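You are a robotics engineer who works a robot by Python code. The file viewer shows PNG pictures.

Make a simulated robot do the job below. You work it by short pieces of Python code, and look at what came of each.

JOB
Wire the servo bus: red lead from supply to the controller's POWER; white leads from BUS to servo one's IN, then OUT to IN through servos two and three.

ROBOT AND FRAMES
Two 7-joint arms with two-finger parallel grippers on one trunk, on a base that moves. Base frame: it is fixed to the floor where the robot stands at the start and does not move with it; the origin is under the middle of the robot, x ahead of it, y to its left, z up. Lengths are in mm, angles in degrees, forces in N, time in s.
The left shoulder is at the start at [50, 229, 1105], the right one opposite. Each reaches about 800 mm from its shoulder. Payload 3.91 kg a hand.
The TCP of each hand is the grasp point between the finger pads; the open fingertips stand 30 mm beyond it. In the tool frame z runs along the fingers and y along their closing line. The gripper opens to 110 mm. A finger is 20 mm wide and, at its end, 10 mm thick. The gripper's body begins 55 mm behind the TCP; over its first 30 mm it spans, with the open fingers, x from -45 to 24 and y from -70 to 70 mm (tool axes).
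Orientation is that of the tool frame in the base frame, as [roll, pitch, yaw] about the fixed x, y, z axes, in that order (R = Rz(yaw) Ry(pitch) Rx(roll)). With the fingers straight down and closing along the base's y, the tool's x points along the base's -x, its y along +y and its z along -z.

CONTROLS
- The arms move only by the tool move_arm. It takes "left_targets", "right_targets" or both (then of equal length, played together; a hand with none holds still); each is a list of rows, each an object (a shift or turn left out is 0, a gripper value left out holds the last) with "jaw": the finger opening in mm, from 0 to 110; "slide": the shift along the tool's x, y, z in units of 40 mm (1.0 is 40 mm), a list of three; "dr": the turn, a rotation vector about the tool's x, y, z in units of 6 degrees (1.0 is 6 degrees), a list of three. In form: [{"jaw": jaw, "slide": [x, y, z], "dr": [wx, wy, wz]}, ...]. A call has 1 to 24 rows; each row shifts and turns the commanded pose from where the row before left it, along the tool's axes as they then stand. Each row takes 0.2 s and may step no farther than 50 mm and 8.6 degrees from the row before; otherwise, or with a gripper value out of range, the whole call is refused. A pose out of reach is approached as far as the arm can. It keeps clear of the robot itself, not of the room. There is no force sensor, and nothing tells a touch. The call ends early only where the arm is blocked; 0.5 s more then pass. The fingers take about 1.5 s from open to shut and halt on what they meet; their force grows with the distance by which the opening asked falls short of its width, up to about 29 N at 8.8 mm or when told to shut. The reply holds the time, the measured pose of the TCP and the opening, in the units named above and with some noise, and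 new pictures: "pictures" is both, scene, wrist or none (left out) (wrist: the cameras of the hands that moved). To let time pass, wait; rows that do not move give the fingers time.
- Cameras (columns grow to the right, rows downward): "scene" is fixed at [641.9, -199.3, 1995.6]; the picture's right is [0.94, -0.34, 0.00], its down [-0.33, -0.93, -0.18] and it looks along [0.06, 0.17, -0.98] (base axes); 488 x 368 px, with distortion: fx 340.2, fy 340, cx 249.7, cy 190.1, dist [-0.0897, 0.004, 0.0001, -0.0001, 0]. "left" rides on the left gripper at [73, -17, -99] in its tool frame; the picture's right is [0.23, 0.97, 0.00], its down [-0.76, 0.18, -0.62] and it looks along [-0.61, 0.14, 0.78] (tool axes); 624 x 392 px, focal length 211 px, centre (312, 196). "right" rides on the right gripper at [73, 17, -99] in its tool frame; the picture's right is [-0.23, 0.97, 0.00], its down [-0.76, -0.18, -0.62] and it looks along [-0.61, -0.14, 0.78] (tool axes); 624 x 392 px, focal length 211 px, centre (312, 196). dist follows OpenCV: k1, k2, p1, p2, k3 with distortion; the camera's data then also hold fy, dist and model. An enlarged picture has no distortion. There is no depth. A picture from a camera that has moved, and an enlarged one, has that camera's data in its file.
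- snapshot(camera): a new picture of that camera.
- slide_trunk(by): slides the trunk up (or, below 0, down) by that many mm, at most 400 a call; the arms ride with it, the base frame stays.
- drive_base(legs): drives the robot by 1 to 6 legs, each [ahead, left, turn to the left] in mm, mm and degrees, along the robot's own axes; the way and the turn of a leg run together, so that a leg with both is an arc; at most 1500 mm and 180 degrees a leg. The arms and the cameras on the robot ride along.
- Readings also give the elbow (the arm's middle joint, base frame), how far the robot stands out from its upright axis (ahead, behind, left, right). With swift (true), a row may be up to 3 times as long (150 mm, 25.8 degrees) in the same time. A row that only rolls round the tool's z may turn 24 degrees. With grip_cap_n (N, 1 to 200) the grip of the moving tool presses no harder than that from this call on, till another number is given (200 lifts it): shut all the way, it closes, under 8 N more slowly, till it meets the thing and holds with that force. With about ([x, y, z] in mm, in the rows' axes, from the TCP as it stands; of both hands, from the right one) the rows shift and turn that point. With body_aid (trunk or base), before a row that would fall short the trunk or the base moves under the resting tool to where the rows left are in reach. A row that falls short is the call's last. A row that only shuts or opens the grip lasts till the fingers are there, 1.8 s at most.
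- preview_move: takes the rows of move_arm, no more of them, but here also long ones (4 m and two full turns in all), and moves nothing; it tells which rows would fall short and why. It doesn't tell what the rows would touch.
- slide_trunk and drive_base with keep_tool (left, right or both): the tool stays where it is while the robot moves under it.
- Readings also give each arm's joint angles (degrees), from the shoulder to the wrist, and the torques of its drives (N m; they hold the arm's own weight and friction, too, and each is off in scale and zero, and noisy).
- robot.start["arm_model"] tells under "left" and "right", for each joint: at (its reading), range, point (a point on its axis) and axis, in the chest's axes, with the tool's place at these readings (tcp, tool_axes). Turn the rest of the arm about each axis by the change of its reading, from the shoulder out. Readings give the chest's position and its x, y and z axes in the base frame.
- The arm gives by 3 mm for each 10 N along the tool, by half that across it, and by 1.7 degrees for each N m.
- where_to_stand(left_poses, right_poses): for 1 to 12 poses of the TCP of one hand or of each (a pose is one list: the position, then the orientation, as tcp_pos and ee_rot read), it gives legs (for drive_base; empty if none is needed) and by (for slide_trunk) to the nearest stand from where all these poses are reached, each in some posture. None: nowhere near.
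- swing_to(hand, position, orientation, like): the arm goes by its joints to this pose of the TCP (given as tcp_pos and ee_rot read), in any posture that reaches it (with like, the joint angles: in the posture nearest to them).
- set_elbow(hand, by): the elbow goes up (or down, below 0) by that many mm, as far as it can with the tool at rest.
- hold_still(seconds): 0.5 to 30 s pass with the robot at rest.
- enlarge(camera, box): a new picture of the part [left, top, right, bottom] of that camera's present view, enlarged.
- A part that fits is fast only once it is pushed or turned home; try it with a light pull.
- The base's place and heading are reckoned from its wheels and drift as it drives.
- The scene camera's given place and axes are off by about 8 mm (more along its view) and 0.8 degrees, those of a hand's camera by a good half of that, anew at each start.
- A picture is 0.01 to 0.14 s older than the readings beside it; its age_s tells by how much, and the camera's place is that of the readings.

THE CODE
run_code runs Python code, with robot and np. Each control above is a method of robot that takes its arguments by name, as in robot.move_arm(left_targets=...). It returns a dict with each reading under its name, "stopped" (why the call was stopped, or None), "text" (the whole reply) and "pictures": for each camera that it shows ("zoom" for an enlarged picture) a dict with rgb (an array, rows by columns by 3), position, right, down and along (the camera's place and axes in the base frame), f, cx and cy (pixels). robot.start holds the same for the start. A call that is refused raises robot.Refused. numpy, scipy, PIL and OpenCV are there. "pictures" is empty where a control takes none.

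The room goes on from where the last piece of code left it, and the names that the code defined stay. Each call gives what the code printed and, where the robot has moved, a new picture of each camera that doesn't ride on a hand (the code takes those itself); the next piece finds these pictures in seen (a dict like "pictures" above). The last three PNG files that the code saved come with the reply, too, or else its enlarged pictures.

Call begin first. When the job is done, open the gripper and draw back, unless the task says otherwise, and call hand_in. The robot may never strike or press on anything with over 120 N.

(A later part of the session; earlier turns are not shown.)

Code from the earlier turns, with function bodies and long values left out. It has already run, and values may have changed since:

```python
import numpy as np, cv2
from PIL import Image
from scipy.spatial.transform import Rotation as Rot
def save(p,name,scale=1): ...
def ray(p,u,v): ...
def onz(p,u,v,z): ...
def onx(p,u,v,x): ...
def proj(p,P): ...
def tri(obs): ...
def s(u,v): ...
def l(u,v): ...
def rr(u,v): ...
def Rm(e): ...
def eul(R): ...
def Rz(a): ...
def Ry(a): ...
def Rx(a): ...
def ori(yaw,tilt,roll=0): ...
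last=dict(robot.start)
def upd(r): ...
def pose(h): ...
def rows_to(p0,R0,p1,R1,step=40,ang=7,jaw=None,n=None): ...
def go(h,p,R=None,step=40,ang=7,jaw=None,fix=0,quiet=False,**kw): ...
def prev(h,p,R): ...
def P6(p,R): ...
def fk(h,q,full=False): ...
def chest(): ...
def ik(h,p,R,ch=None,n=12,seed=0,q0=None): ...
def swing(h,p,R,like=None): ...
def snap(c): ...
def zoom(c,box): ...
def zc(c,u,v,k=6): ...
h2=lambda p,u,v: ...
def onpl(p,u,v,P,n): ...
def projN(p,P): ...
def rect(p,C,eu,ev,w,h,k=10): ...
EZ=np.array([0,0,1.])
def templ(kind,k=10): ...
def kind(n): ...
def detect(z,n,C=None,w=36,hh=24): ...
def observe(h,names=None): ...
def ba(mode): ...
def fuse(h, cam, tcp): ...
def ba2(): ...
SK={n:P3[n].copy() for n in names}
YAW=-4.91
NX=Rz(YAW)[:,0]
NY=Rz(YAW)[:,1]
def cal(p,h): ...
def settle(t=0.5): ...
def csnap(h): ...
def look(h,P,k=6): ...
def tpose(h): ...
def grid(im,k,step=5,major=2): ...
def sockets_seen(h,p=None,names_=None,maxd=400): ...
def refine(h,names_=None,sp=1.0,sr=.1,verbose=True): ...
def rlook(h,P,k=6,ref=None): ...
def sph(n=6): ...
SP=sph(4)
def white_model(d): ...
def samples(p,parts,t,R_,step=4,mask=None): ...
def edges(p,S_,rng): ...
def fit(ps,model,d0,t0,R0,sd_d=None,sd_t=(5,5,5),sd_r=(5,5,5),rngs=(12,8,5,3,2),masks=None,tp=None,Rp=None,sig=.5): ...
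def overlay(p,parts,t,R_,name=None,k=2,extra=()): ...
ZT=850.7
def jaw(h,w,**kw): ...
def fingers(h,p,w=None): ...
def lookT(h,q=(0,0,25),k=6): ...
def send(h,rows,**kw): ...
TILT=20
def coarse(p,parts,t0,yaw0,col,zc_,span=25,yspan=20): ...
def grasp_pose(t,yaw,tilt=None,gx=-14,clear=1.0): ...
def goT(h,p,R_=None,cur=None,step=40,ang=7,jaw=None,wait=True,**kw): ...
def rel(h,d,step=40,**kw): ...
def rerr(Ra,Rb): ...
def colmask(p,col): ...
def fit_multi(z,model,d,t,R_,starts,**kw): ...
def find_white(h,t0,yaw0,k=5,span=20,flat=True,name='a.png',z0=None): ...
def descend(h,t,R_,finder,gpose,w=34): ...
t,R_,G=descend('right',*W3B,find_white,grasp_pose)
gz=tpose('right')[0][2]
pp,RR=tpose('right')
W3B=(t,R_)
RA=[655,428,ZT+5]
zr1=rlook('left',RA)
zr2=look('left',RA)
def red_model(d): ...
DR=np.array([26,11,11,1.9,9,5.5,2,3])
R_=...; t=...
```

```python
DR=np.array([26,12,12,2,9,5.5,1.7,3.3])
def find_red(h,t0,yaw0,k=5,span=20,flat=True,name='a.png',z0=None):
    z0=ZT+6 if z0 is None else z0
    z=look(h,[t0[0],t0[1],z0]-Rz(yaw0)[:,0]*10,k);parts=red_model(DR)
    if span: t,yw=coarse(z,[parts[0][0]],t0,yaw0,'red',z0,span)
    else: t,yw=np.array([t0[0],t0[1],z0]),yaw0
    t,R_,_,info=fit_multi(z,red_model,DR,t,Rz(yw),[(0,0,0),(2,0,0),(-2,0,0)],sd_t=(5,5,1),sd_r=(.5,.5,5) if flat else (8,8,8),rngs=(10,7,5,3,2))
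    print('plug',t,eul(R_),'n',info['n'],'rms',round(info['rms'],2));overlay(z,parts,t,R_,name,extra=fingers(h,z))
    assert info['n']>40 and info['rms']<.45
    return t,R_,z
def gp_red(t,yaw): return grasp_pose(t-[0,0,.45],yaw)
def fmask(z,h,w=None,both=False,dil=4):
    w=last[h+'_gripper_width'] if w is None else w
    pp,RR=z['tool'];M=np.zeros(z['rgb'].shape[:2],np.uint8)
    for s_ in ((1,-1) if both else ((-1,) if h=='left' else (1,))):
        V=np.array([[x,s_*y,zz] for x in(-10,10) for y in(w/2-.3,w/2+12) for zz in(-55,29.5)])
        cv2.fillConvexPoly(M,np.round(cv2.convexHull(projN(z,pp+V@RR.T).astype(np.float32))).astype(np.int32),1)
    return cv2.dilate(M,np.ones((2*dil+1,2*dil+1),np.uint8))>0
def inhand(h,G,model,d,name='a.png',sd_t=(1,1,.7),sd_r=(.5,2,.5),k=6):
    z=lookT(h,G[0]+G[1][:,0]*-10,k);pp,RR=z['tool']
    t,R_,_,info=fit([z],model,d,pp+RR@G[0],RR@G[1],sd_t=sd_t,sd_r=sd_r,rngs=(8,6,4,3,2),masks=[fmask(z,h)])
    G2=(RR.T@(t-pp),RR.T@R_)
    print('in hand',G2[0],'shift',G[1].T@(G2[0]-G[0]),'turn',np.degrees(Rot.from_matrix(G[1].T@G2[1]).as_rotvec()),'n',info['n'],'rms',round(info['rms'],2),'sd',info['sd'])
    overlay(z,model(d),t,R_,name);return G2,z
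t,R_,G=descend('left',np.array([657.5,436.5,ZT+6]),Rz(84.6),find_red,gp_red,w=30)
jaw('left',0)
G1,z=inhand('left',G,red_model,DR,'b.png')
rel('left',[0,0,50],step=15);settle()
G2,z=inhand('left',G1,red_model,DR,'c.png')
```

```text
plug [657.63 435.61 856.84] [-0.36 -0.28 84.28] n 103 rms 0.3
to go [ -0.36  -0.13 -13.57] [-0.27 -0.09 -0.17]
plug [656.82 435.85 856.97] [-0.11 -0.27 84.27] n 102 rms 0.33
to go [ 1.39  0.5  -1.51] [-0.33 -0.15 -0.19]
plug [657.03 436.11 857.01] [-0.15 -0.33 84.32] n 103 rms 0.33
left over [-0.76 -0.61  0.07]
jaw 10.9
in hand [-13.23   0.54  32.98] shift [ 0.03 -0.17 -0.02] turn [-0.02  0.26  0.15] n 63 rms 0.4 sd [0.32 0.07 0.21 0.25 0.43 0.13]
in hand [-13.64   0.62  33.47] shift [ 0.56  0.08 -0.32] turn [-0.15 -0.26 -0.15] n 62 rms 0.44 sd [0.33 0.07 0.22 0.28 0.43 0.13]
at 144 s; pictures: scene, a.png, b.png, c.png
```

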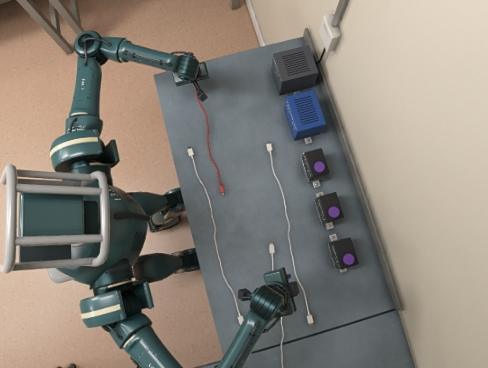

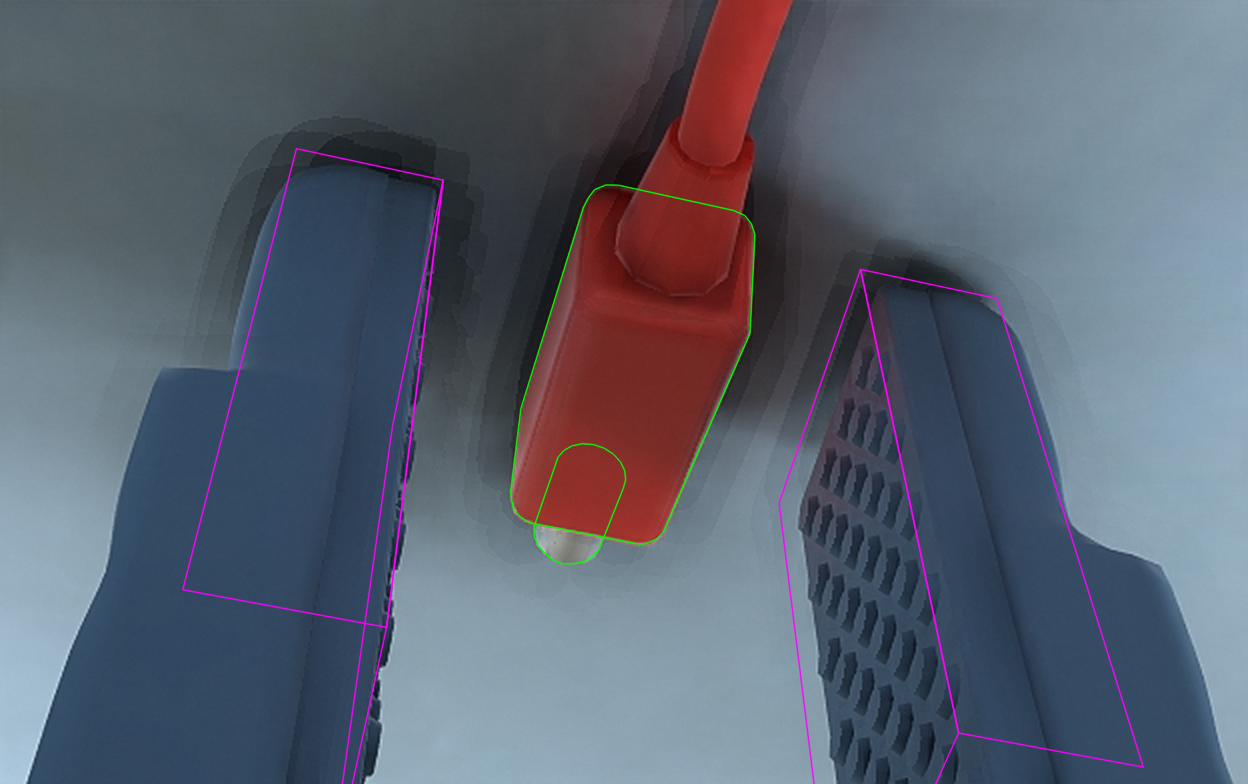

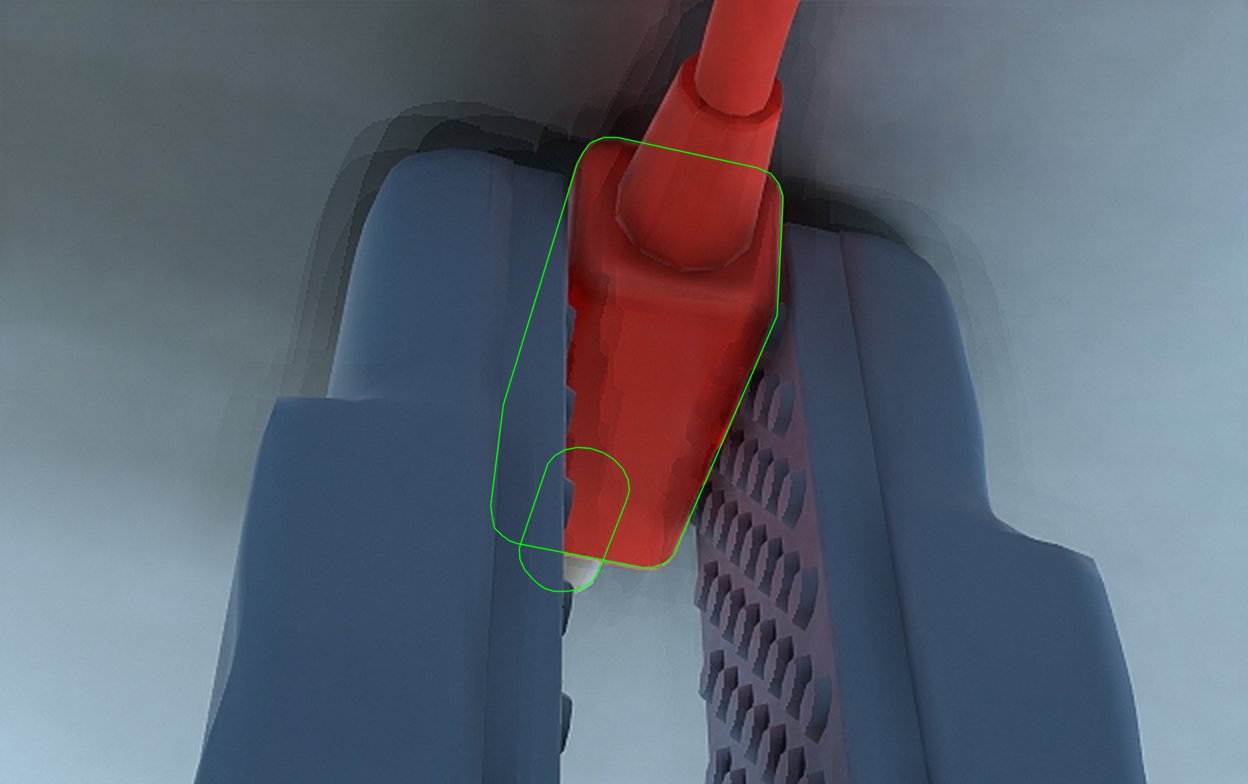

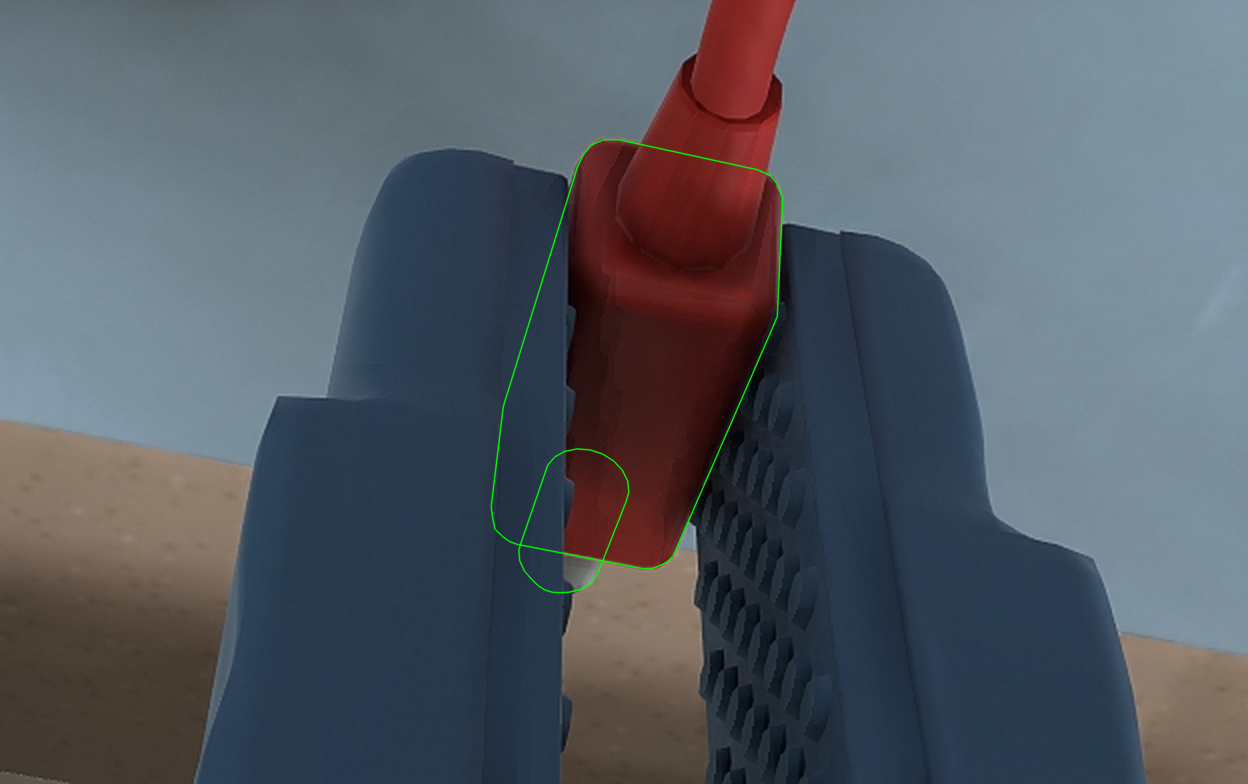

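```python
RP=Rz(YAW)
def tool_for(G,t,Rp=None):
    Rp=RP if Rp is None else Rp
    Rt=Rp@G[1].T;return np.array(t)-Rt@G[0],Rt
G=G1
p1,R1=tool_for(G,SK['sup']-35*NX)
goT('left',[760,365,935],ori(30,TILT),step=15,ang=5)
goT('left',p1,R1,step=12,ang=4)
save(csnap('left'),'a.png',2)
ref=refine('left')
prev('right',[790,20,950],ori(50,30))
```

```text
refine ['pw', 'bus'] [-0.27  0.05 -0.09  0.03  0.   -0.03] res 0.10643165901227936
every row is in reach
at 150 s; pictures: scene, a.png
```

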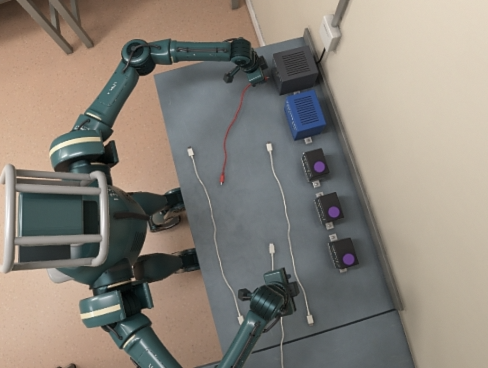

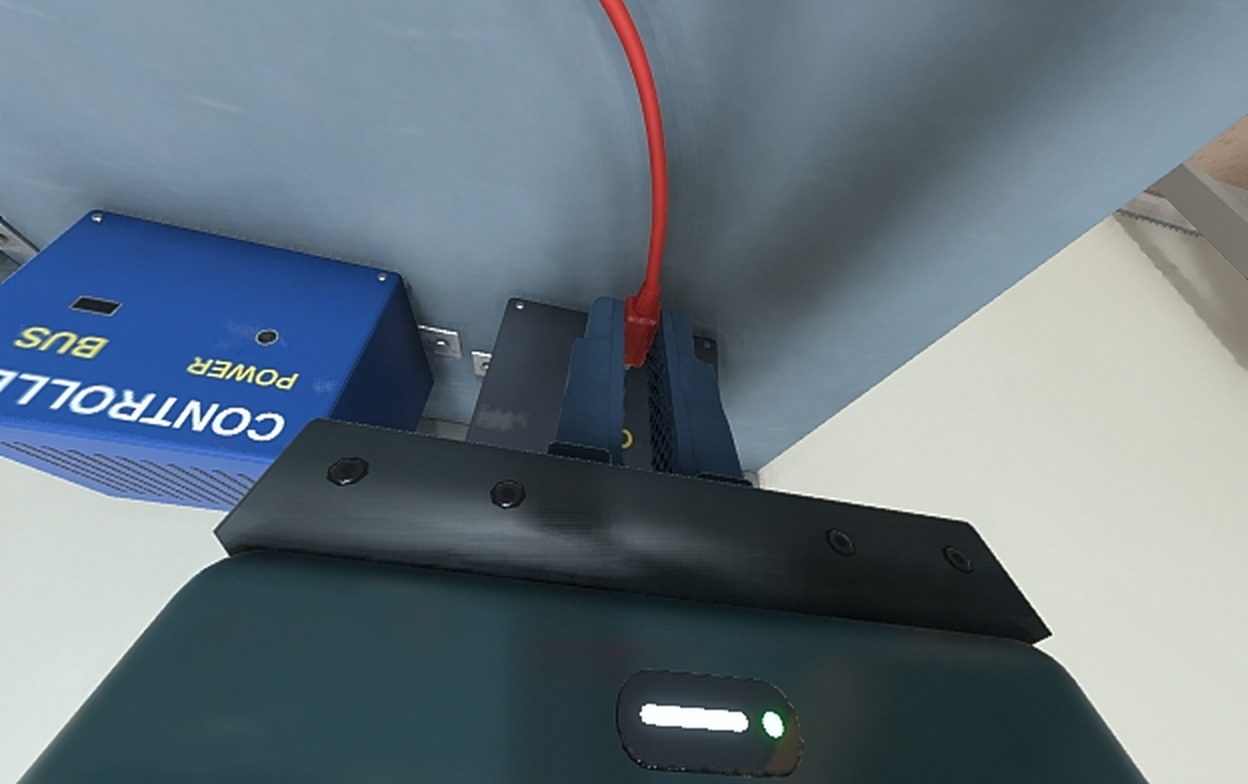

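```python
def plug_state(h,G,n,names_=None,verbose=True):
    ref=refine(h,names_,sr=.05,verbose=False);pp,RR=ref['tool']
    t=pp+RR@G[0];Rp=RR@G[1];e=RP.T@(t-SK[n]);a=np.degrees(Rot.from_matrix(RP.T@Rp).as_rotvec())
    tip=RP.T@(t+9*Rp[:,0]-SK[n])
    if verbose: print(n,'nsock',ref['nsock'],'face',e,'tip',tip,'ang',a,'| read',RP.T@(pose(h)[0]-pp))
    return ref,e,a
def align(h,G,n,gap,it=4,tol=.25,off=(0,0),names_=None):
    for i in range(it+1):
        ref,e,a=plug_state(h,G,n,names_)
        assert ref['nsock']>=1
        if i==it or (abs(e[1]-off[0])<tol and abs(e[2]-off[1])<tol and abs(e[0]+gap)<1 and abs(a).max()<.4): break
        p1,R1=tool_for(G,SK[n]+RP@np.array([-gap,off[0],off[1]]))
        goT(h,p1,R1,cur=ref['tool'],step=6)
    return ref,e,a
go('right',[790,20,960],ori(50,30),jaw=110)
ref,e,a=align('left',G,'sup',13)
def sideview(h2_,h,G,ref,model,d,n,name='b.png'):
    settle();zz=rlook(h2_,SK[n]-8*NX);pp,RR=ref['tool']
    an=np.linspace(0,2*np.pi,30)
    ring=SK[n]+np.outer(np.cos(an),NY)*3.35+np.outer(np.sin(an),EZ)*3.35 if kind(n)=='c' else SK[n]+np.array([[6.7,2.85],[6.7,-2.85],[-6.7,-2.85],[-6.7,2.85]])@np.array([NY,EZ])
    im=overlay(zz,model(d),pp+RR@G[0],RR@G[1],k=5,extra=[ring]);raw=overlay(zz,[],None,None,k=5)
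    u,v=(projN(zz,SK[n]-8*NX)*5).astype(int);u=np.clip(u,310,im.shape[1]-310);v=np.clip(v,300,im.shape[0]-300)
    Image.fromarray(np.hstack([x[v-300:v+300,u-310:u+310] for x in(raw,im)])).save(name);return zz
zz=sideview('right','left',G,ref,red_model,DR,'sup')
save(lookT('left',(-10,0,25)),'a.png',2)
```

```text
right at [788.3  20.6 960.1] err [-1.7  0.6  0.1] rot err [0.13 0.46 0.15] w 110.2
sup nsock 2 face [-34.9    1.53  -1.04] tip [-25.9    1.59  -1.02] ang [ 0.09 -0.09  0.37] | read [-0.65 -2.57 -0.11]
sup nsock 2 face [-11.76  -0.45   0.8 ] tip [-2.76 -0.47  0.73] ang [ 0.25  0.44 -0.16] | read [ 0.12 -0.46 -0.76]
sup nsock 2 face [-12.57  -0.14  -0.47] tip [-3.57 -0.17 -0.45] ang [ 0.06 -0.12 -0.17] | read [-0.35 -0.3   0.34]
sup nsock 2 face [-13.68  -0.93   0.54] tip [-4.68 -0.96  0.57] ang [ 0.05 -0.17 -0.2 ] | read [-0.97 -0.07 -0.45]
sup nsock 2 face [-13.27   0.12   0.3 ] tip [-4.27  0.17  0.31] ang [ 0.01 -0.08  0.28] | read [-0.31  0.06  0.85]
refine ['s3o', 'pw', 'bus'] [ 0.65  0.39  0.3  -0.02 -0.02 -0.01] res 0.2182597967906319
at 157 s; pictures: scene, b.png, a.png
```

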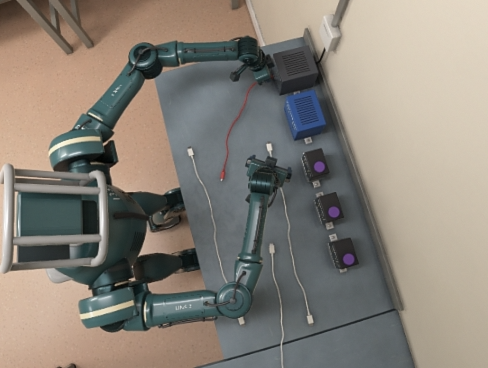

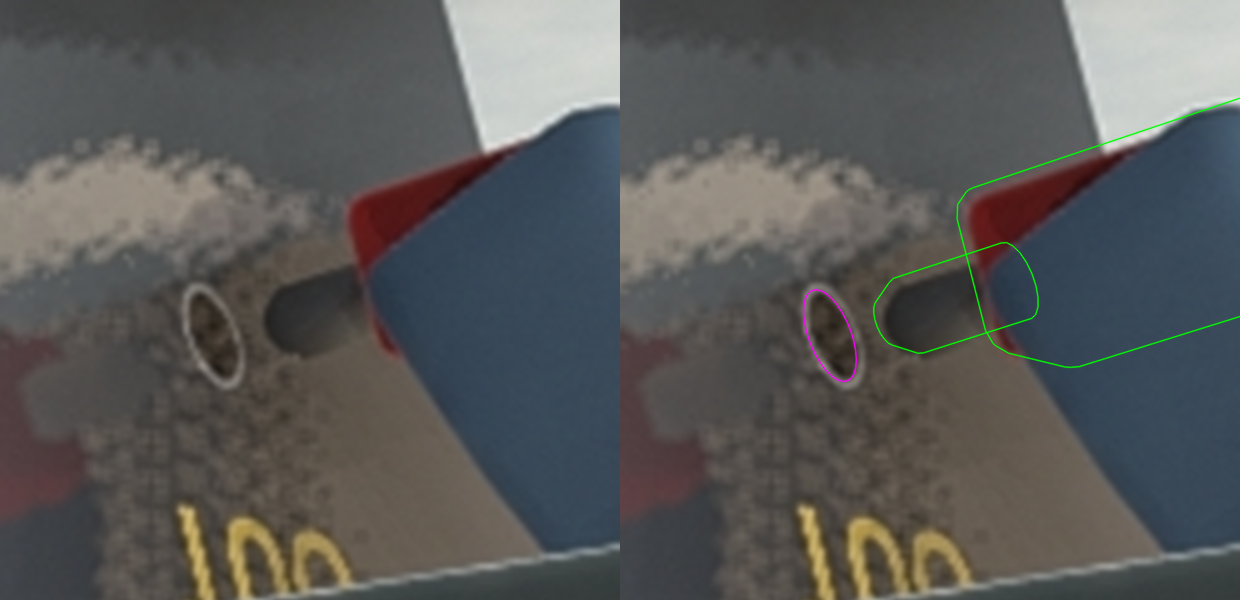

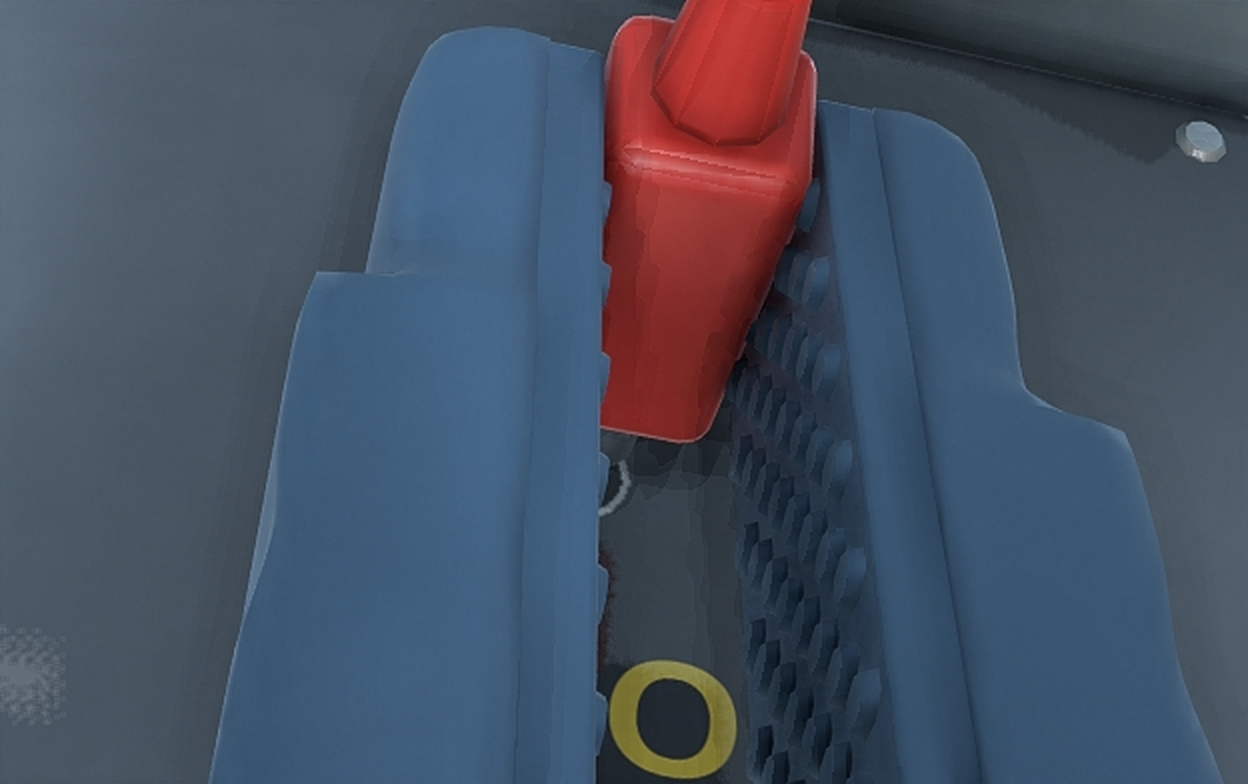

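```python
def fmask2(z,tool,w,dil=3):
    pp,RR=tool;M=np.zeros(z['rgb'].shape[:2],np.uint8)
    side=np.sign((z['position']-pp)@RR[:,1])
    V=np.array([[x,side*y,zz] for x in(-10,10) for y in(w/2-.3,w/2+11) for zz in(-55,30)])
    cv2.fillConvexPoly(M,np.round(cv2.convexHull(projN(z,pp+V@RR.T).astype(np.float32))).astype(np.int32),1)
    return cv2.dilate(M,np.ones((2*dil+1,2*dil+1),np.uint8))>0
def stereo(h,ho,G,model,d,n,names_=None):
    settle();ref=refine(h,names_,sr=.05,verbose=False);pp,RR=ref['tool'];t0=pp+RR@G[0]
    z1=rlook(h,t0-10*NX,ref=ref);z2=rlook(ho,t0)
    t,R_,_,info=fit([z1,z2],model,d,t0,RR@G[1],sd_t=(1,1,1),sd_r=(.5,1,.5),rngs=(4,3,2,2),masks=[fmask(z1,h),fmask2(z2,(pp,RR),last[h+'_gripper_width'])])
    G2=(RR.T@(t-pp),RR.T@R_)
    print('stereo',G2[0],'shift',G[1].T@(G2[0]-G[0]),'turn',np.degrees(Rot.from_matrix(G[1].T@G2[1]).as_rotvec()),info)
    print('face',RP.T@(t-SK[n]))
    return G2,ref
Gs,ref=stereo('left','right',G,red_model,DR,'sup')
zz=sideview('right','left',Gs,ref,red_model,DR,'sup')
```

```text
refine ['s3o', 'pw', 'bus'] [ 0.65  0.38  0.35 -0.03 -0.02 -0.01] res 0.21931467330336962
stereo [-12.74   0.42  32.04] shift [-0.77 -0.12  0.72] turn [0.25 0.21 0.18] {'n': 74, 'rms': 0.37969472846986624, 'sd': array([0.07, 0.04, 0.06, 0.23, 0.18, 0.1 ])}
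face [-14.05  -0.06   1.04]
refine ['s3o', 'pw', 'bus'] [ 0.66  0.38  0.34 -0.02 -0.02 -0.01] res 0.2153750896673884
at 158 s; pictures: scene, b.png
```

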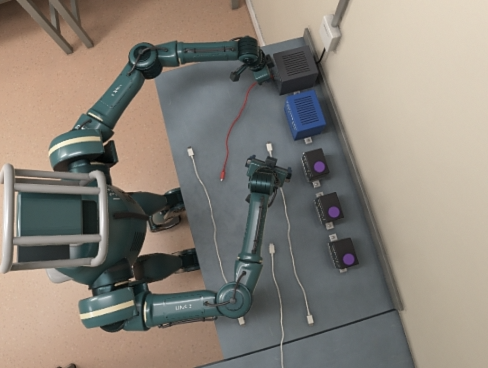

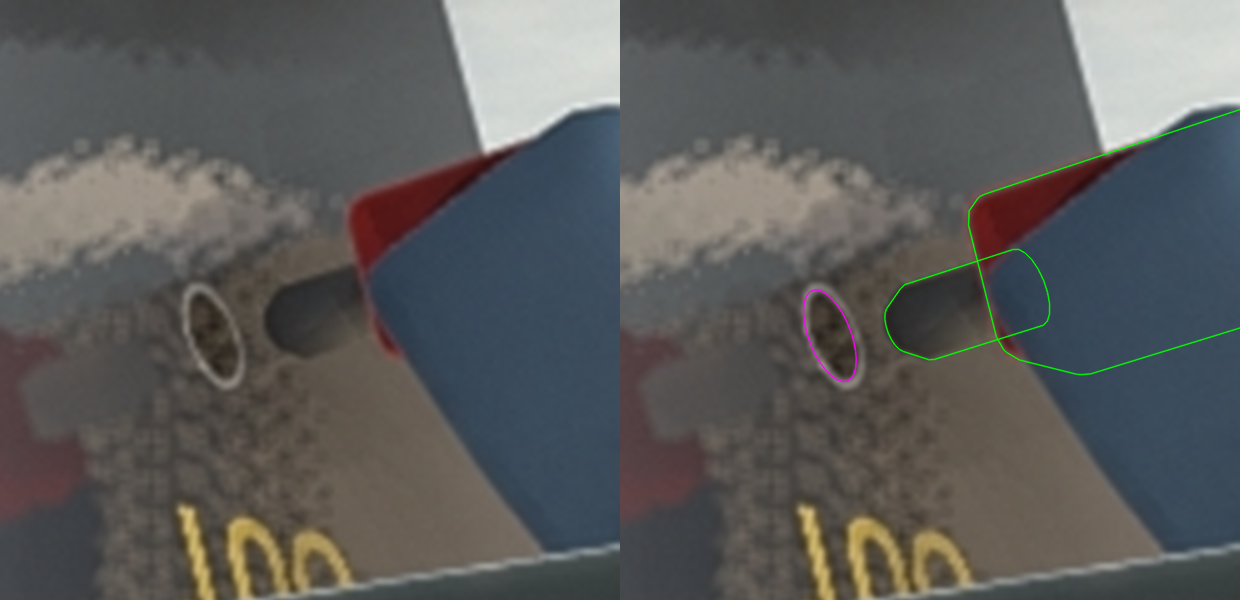

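```python
G=Gs
def nudge(h,d,step=3):
    p0,R0=pose(h);r=send(h,rows_to(p0,R0,p0+RP@np.array(d,float),R0,step));settle();return r
def torq(h): return np.array(last[h+'_joint torques'])
nudge('left',[3,0,-1.0]);ref,e,a=plug_state('left',G,'sup');print(torq('left'))
if abs(e[1:]).max()<.9:
    nudge('left',[-e[0]-6,-.5*e[1],-.5*e[2]],step=2);ref,e,a=plug_state('left',G,'sup');print(torq('left'))
zz=sideview('right','left',G,ref,red_model,DR,'sup')
```

```text
sup nsock 2 face [-10.49   0.46  -0.21] tip [-1.49  0.54 -0.23] ang [0.28 0.13 0.5 ] | read [-0.6   0.1   0.68]
[15.84  0.45  5.13 -0.41 -0.06  0.28  0.11]
sup nsock 2 face [-7.76 -0.03  0.53] tip [1.24 0.04 0.51] ang [0.28 0.16 0.43] | read [-0.18 -1.18 -0.17]
[15.61  0.11  4.79 -1.08 -0.41  0.8   0.14]
refine ['s3o', 'pw', 'bus'] [ 0.4   0.49  0.02 -0.01 -0.01  0.  ] res 0.10000605673111951
at 161 s; pictures: scene, b.png
```

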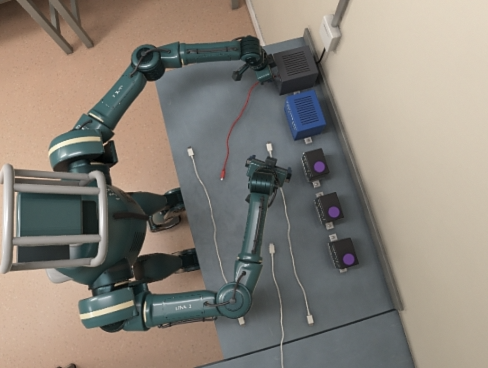

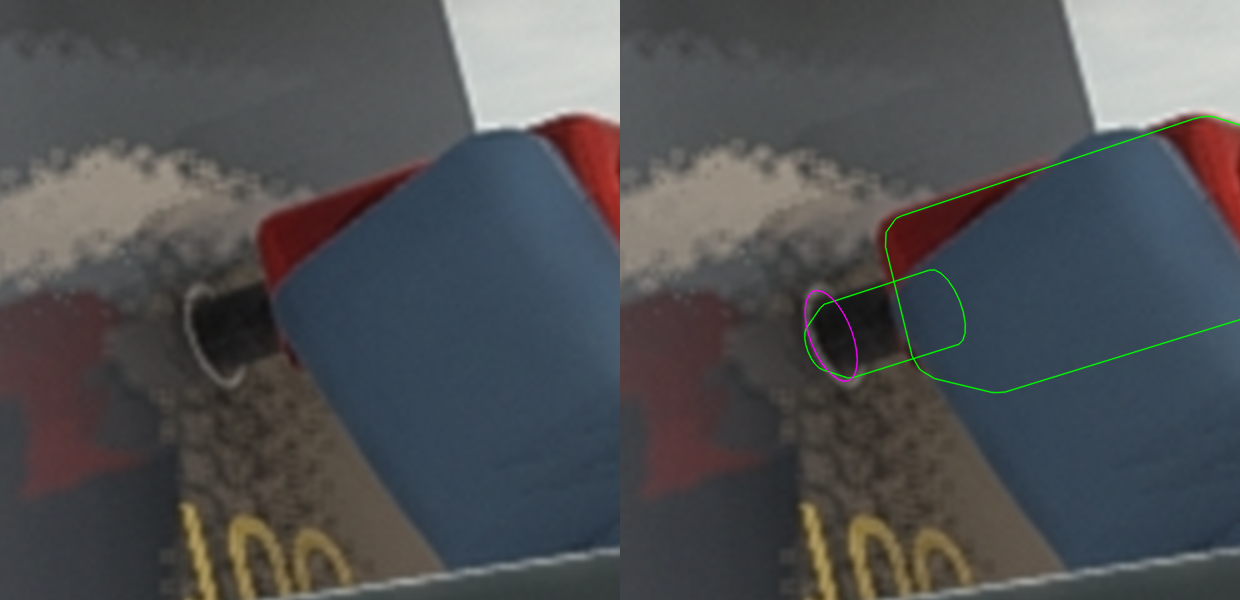

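```python
def jac(h):
    q=np.array(last[h+'_joint angles'],float);p0,R0=fk(h,q);c,C=chest();J=np.zeros((3,7))
    pt=p0+R0@np.array([0,0,28.])
    for i in range(7):
        dq=q.copy();dq[i]+=.1;p,R_=fk(h,dq);J[:,i]=C@(p+R_@np.array([0,0,28.])-pt)/np.radians(.1)/1000
    return J
def force(h,tq0):
    J=jac(h);w=np.array([.3,.3,.5,.5,1.5,1.5,1.5])
    return RP.T@np.linalg.lstsq(J.T*w[:,None],(torq(h)-tq0)*w,rcond=None)[0]
tq0=np.array([15.84,0.45,5.13,-0.41,-0.06,0.28,0.11]);print(force('left',tq0))
for i in range(3):
    nudge('left',[2,0,0],step=2);ref,e,a=plug_state('left',G,'sup');print('F',force('left',tq0))
zz=sideview('right','left',G,ref,red_model,DR,'sup')
```

```text
[ 3.57  1.07 -1.72]
sup nsock 2 face [-5.99 -0.27  0.32] tip [ 3.01 -0.22  0.22] ang [0.16 0.64 0.27] | read [ 0.42 -0.84  0.85]
F [ 5.64  1.34 -2.15]
sup nsock 2 face [-5.5  -0.11  0.56] tip [ 3.5  -0.04  0.43] ang [0.28 0.83 0.43] | read [-0.84  0.06 -1.08]
F [ 8.18  0.45 -2.14]
sup nsock 2 face [-4.51 -0.13  0.66] tip [ 4.49 -0.07  0.51] ang [0.3  0.97 0.41] | read [-0.93 -0.63  0.37]
F [11.    0.87 -2.41]
refine ['s3o', 'pw', 'bus'] [ 1.08  0.09 -0.53 -0.05  0.   -0.04] res 0.18169909120408465
at 165 s; pictures: scene, b.png
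```

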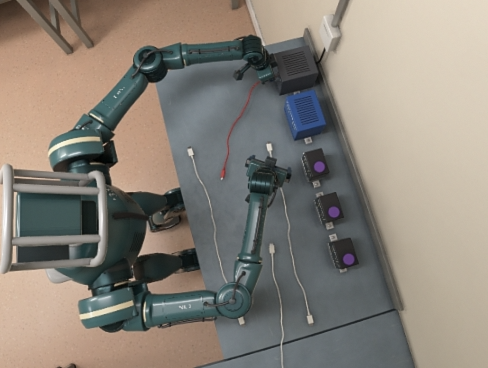

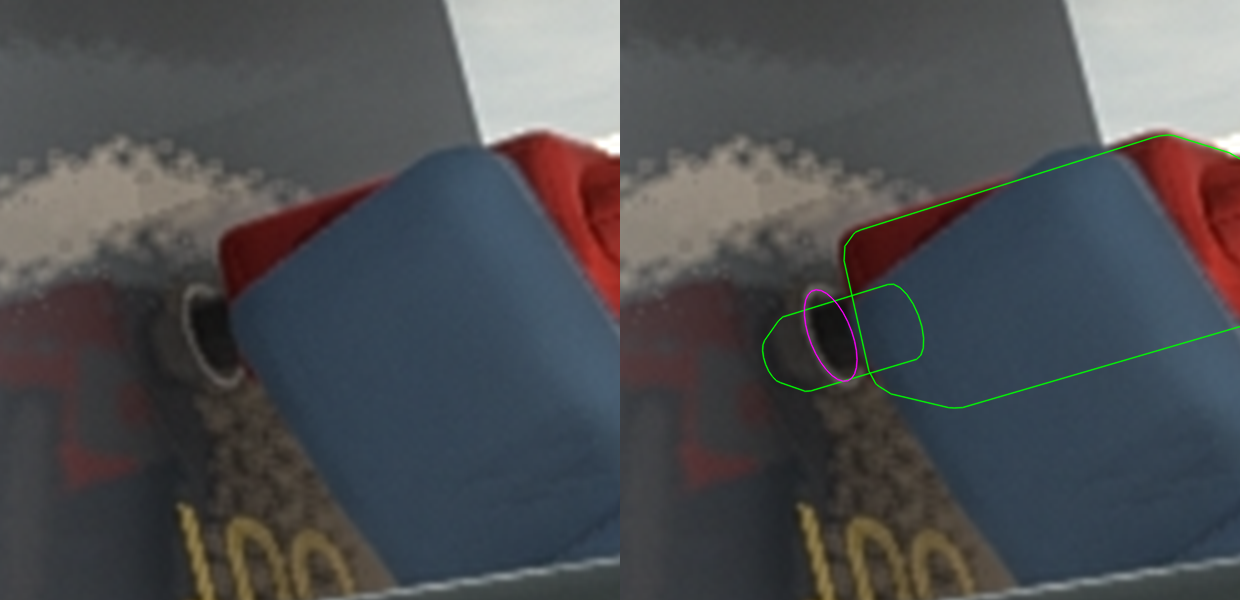

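```python
for i in range(4):
    nudge('left',[2,0,0],step=2);ref,e,a=plug_state('left',G,'sup');F=force('left',tq0);print('F',F)
    if F[0]>24 or e[0]>-.3: break
zz=sideview('right','left',G,ref,red_model,DR,'sup')
_=inhand('left',G,red_model,DR,'a.png')
```

```text
sup nsock 1 face [-1.69  0.11  0.76] tip [7.3  0.16 0.61] ang [0.22 0.94 0.3 ] | read [-0.59 -0.08 -1.01]
F [ 8.48  1.34 -1.97]
sup nsock 1 face [-1.23  0.58  1.22] tip [7.77 0.65 1.1 ] ang [0.31 0.77 0.44] | read [0.77 0.2  0.69]
F [10.3   0.68 -3.39]
sup nsock 1 face [-0.8   0.61  0.98] tip [8.2  0.66 0.8 ] ang [0.23 1.13 0.29] | read [0.27 0.08 0.89]
F [15.36  0.43 -3.7 ]
sup nsock 1 face [-0.77  0.33  0.58] tip [8.22 0.38 0.34] ang [0.09 1.54 0.36] | read [0.26 0.34 1.33]
F [20.63  1.75 -4.19]
refine ['s3o', 'pw', 'bus'] [ 0.88  0.6   0.02 -0.11 -0.01  0.  ] res 0.39440483865456344
in hand [-12.91   0.46  32.29] shift [ 0.24  0.04 -0.17] turn [ 0.14 -0.37 -0.07] n 61 rms 0.39 sd [0.33 0.07 0.21 0.28 0.45 0.12]
at 169 s; pictures: scene, b.png, a.png
```

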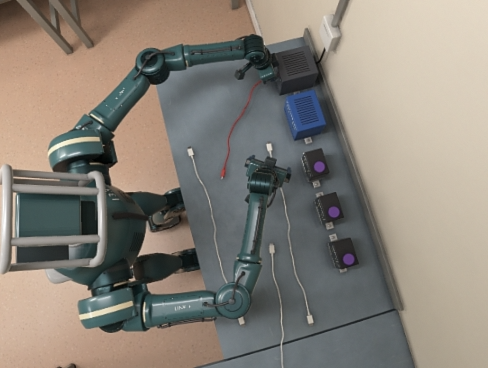

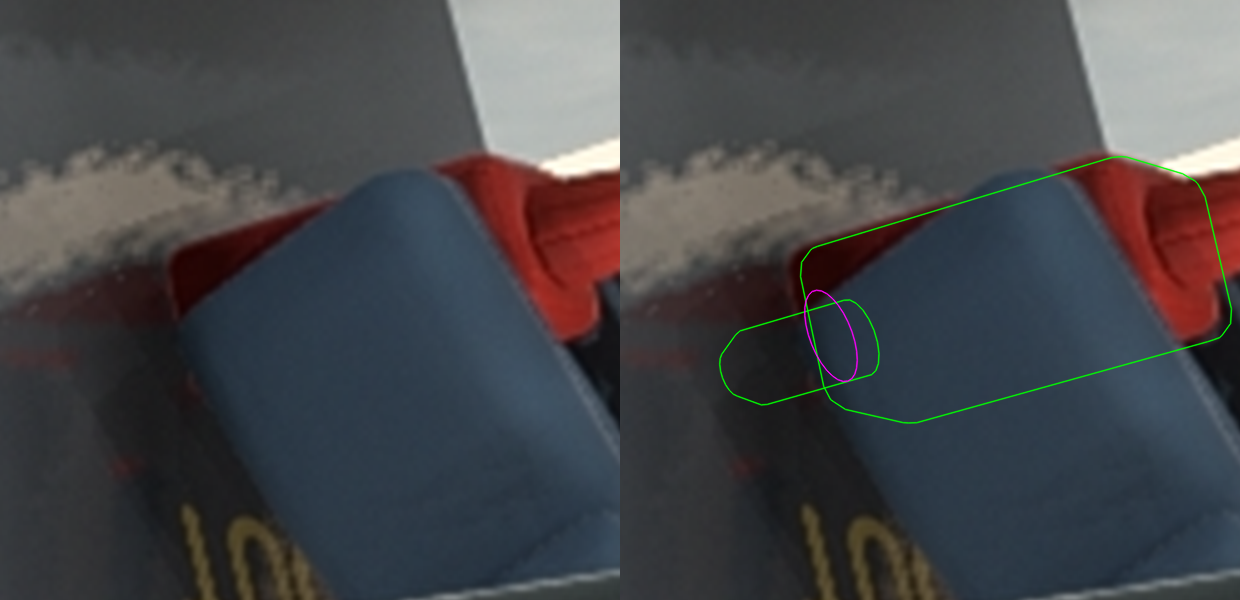

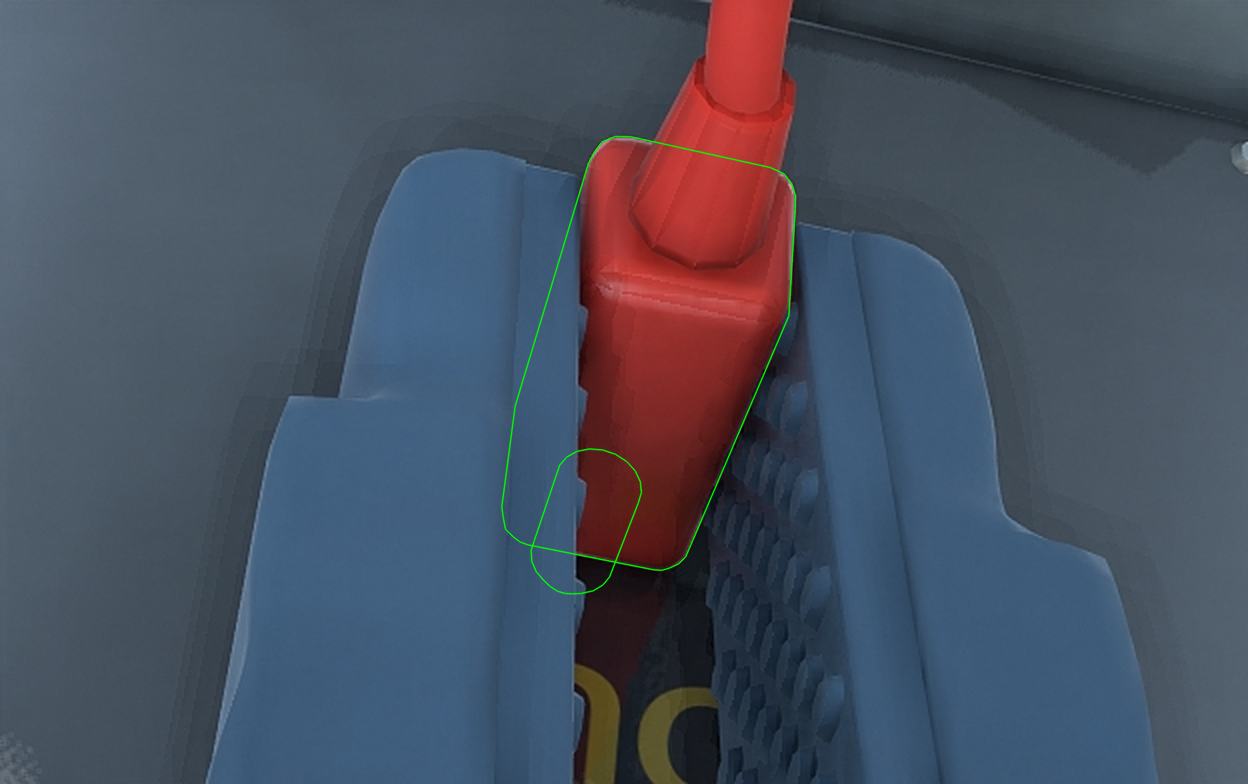

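```python
for d in(-4,-3,-1.5,-1):
    nudge('left',[d,0,0.2],step=2);ref,e,a=plug_state('left',G,'sup');F=force('left',tq0);print('F',F)
    if F[0]<-2.5: break
```

```text
sup nsock 1 face [-1.02  0.59  0.82] tip [7.98 0.65 0.65] ang [0.15 1.02 0.37] | read [0.55 0.1  1.1 ]
F [13.1   0.75 -3.58]
sup nsock 1 face [-0.89  0.38  0.89] tip [8.11 0.43 0.78] ang [0.23 0.69 0.31] | read [0.36 0.4  0.95]
F [ 5.55  1.48 -1.64]
sup nsock 1 face [-0.98  0.49  0.95] tip [8.02 0.54 0.9 ] ang [0.2  0.29 0.29] | read [0.52 0.36 0.85]
F [ 1.38  2.03 -2.05]
sup nsock 1 face [-0.9   0.52  1.01] tip [8.1  0.56 0.94] ang [0.19 0.41 0.23] | read [0.38 0.3  0.75]
F [ 0.86  2.49 -0.8 ]
at 173 s; pictures: scene, 559_zoom.png, 563_zoom.png, 564_zoom.png
```

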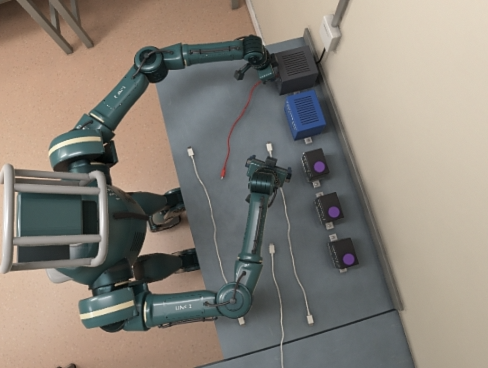

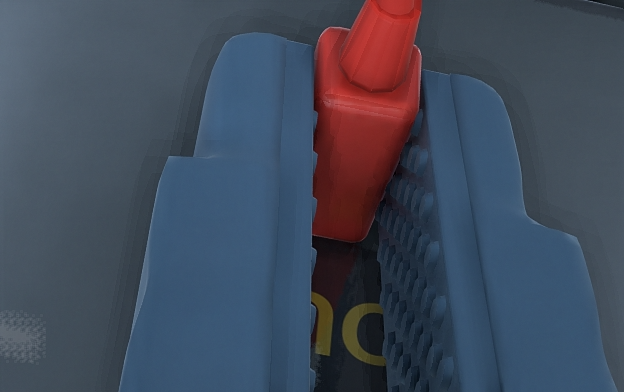

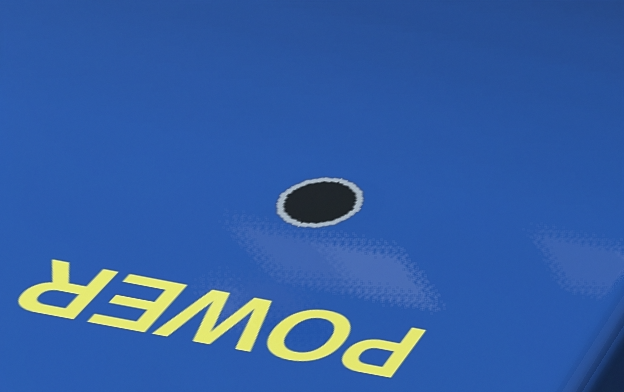

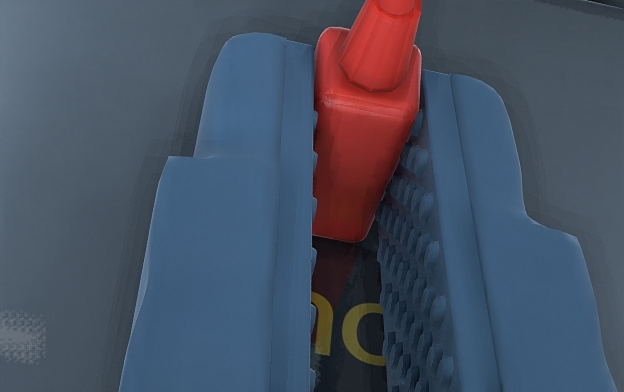

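```python
nudge('left',[-1.5,0,0]);ref,e,a=plug_state('left',G,'sup');print('F',force('left',tq0))
nudge('left',[1.5,0,0]);ref,e,a=plug_state('left',G,'sup');print('F',force('left',tq0))
jaw('left',30)
nudge('left',[-15,0,25],step=10)
nudge('left',[-25,-10,20],step=15)
def seated(h,n,model,d,name='a.png',hs=None):
    settle();zs=[rlook(x,SK[n]-13*NX) for x in (hs or [h])]
    t,R_,_,info=fit(zs,model,d,SK[n].copy(),RP,sd_t=(3,.4,.4),sd_r=(2,2,2),rngs=(8,6,4,3,2))
    print(n,'seated face',RP.T@(t-SK[n]),'ang',np.degrees(Rot.from_matrix(RP.T@R_).as_rotvec()),info['n'],round(info['rms'],2),info['sd'][:3])
    for i,z in enumerate(zs): overlay(z,model(d)[:1],t,R_,str(i)+name)
    return t,R_
body_only=lambda m:(lambda d:[m(d)[0],m(d)[2]])
jaw('left',70)
_=seated('left','sup',body_only(red_model),DR,hs=['left','right'])
```

```text
sup nsock 1 face [-0.77  0.34  0.71] tip [8.23 0.4  0.71] ang [0.17 0.01 0.35] | read [0.25 0.41 1.1 ]
F [-4.32  1.03 -0.03]
sup nsock 1 face [-0.78  0.37  0.74] tip [8.22 0.43 0.72] ang [0.17 0.11 0.37] | read [0.21 0.38 1.03]
F [-2.43  0.99 -0.56]
jaw 29.9
jaw 70.0
refine ['pw', 'bus'] [-0.28  0.05  0.24 -0.    0.   -0.02] res 0.04525125312571099
refine ['s3o', 'pw', 'bus'] [ 0.58 -0.44  0.15 -0.03 -0.01 -0.05] res 0.21868158210307242
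sup seated face [-0.12 -0.15  0.2 ] ang [-0.32 -0.04  0.12] 136 0.15 [0.04 0.02 0.05]
at 181 s; pictures: scene, 0a.png, 1a.png
```

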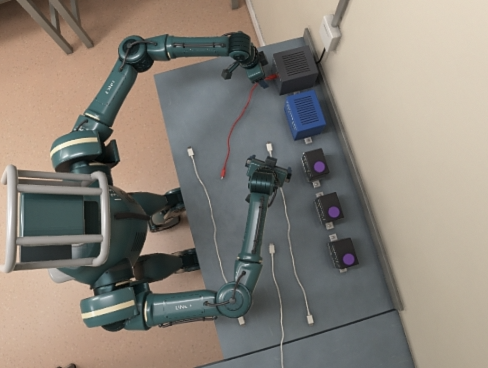

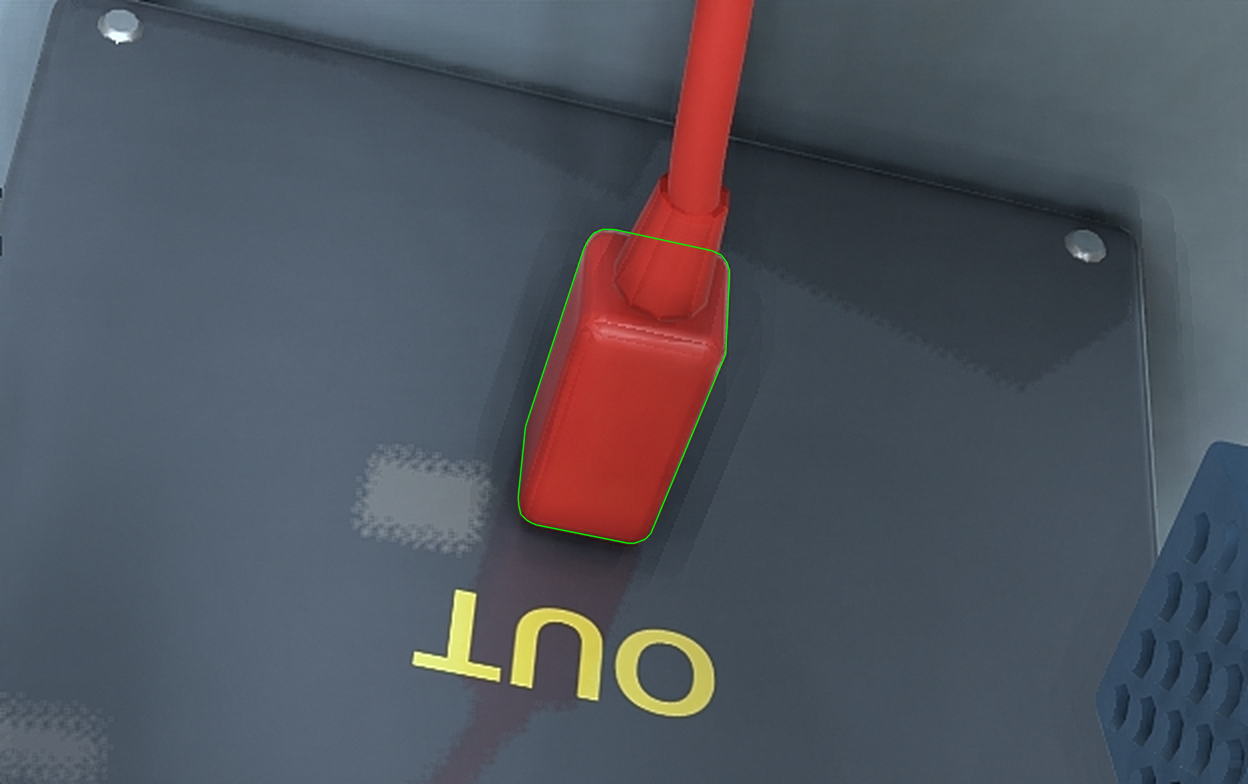

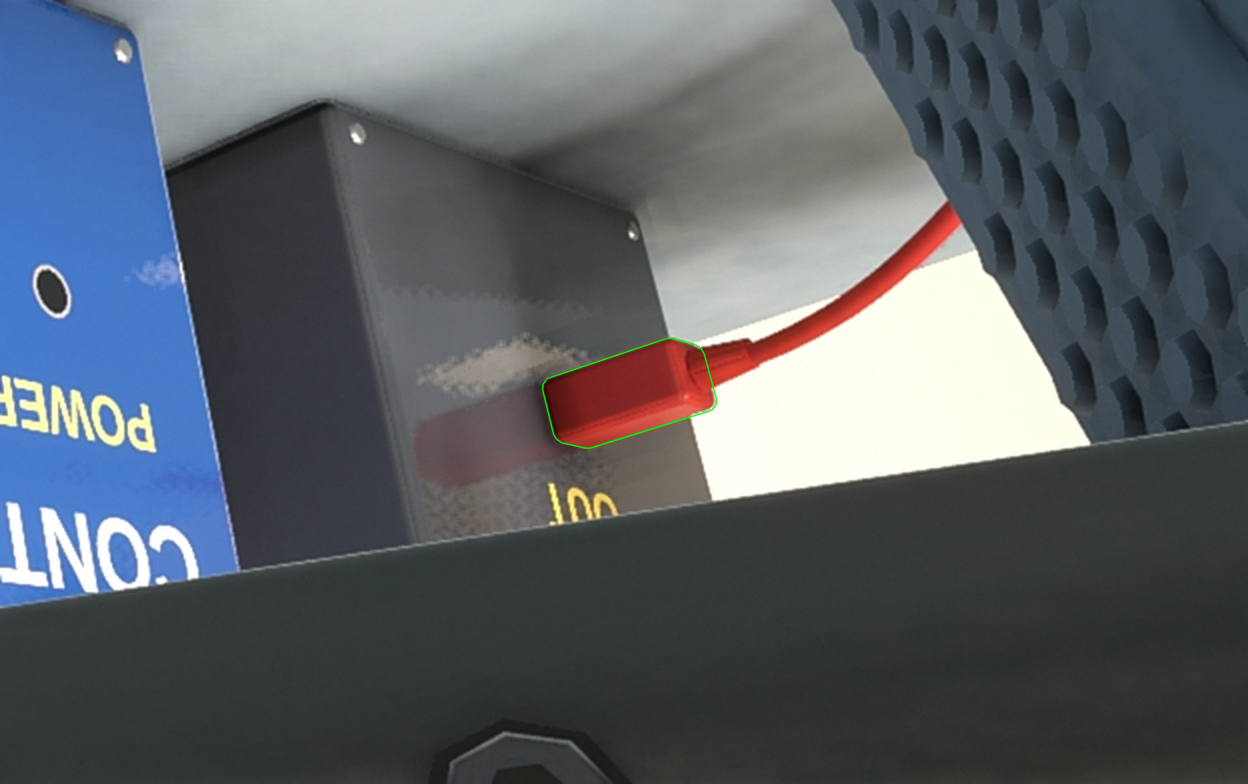

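```python
go('right',[740,-250,1040],ori(YAW,TILT))
sc=snap('scene');zs=zoom('scene',[195,140,275,200]);save(zs,'b.png',1.5)
def from_scene(u,v,z=None): return onz(sc,u,v,ZT+6 if z is None else z)
print(from_scene(224,176),from_scene(192,152),from_scene(269,148),from_scene(272,249),from_scene(310,320),W3B[0])
go('left',[780,260,1010],ori(-30,TILT),jaw=50)
prev('left',[655,100,960],ori(-120,TILT))
```

```text
right at [ 740.3 -253.5 1040.9] err [ 0.3 -3.5  0.9] rot err [ 0.09 -0.01  0.14] w 110.2
[645.52  69.81 856.7 ] [568.5  188.93 856.7 ] [825.67 111.01 856.7 ] [ 713.69 -217.79  856.7 ] [ 749.81 -474.02  856.7 ] [ 739.93 -495.7   856.76]
left at [ 779.5  258.7 1014.2] err [-0.5 -1.3  4.2] rot err [0.15 0.26 0.3 ] w 49.9
every row is in reach
at 185 s; pictures: scene, b.png
```

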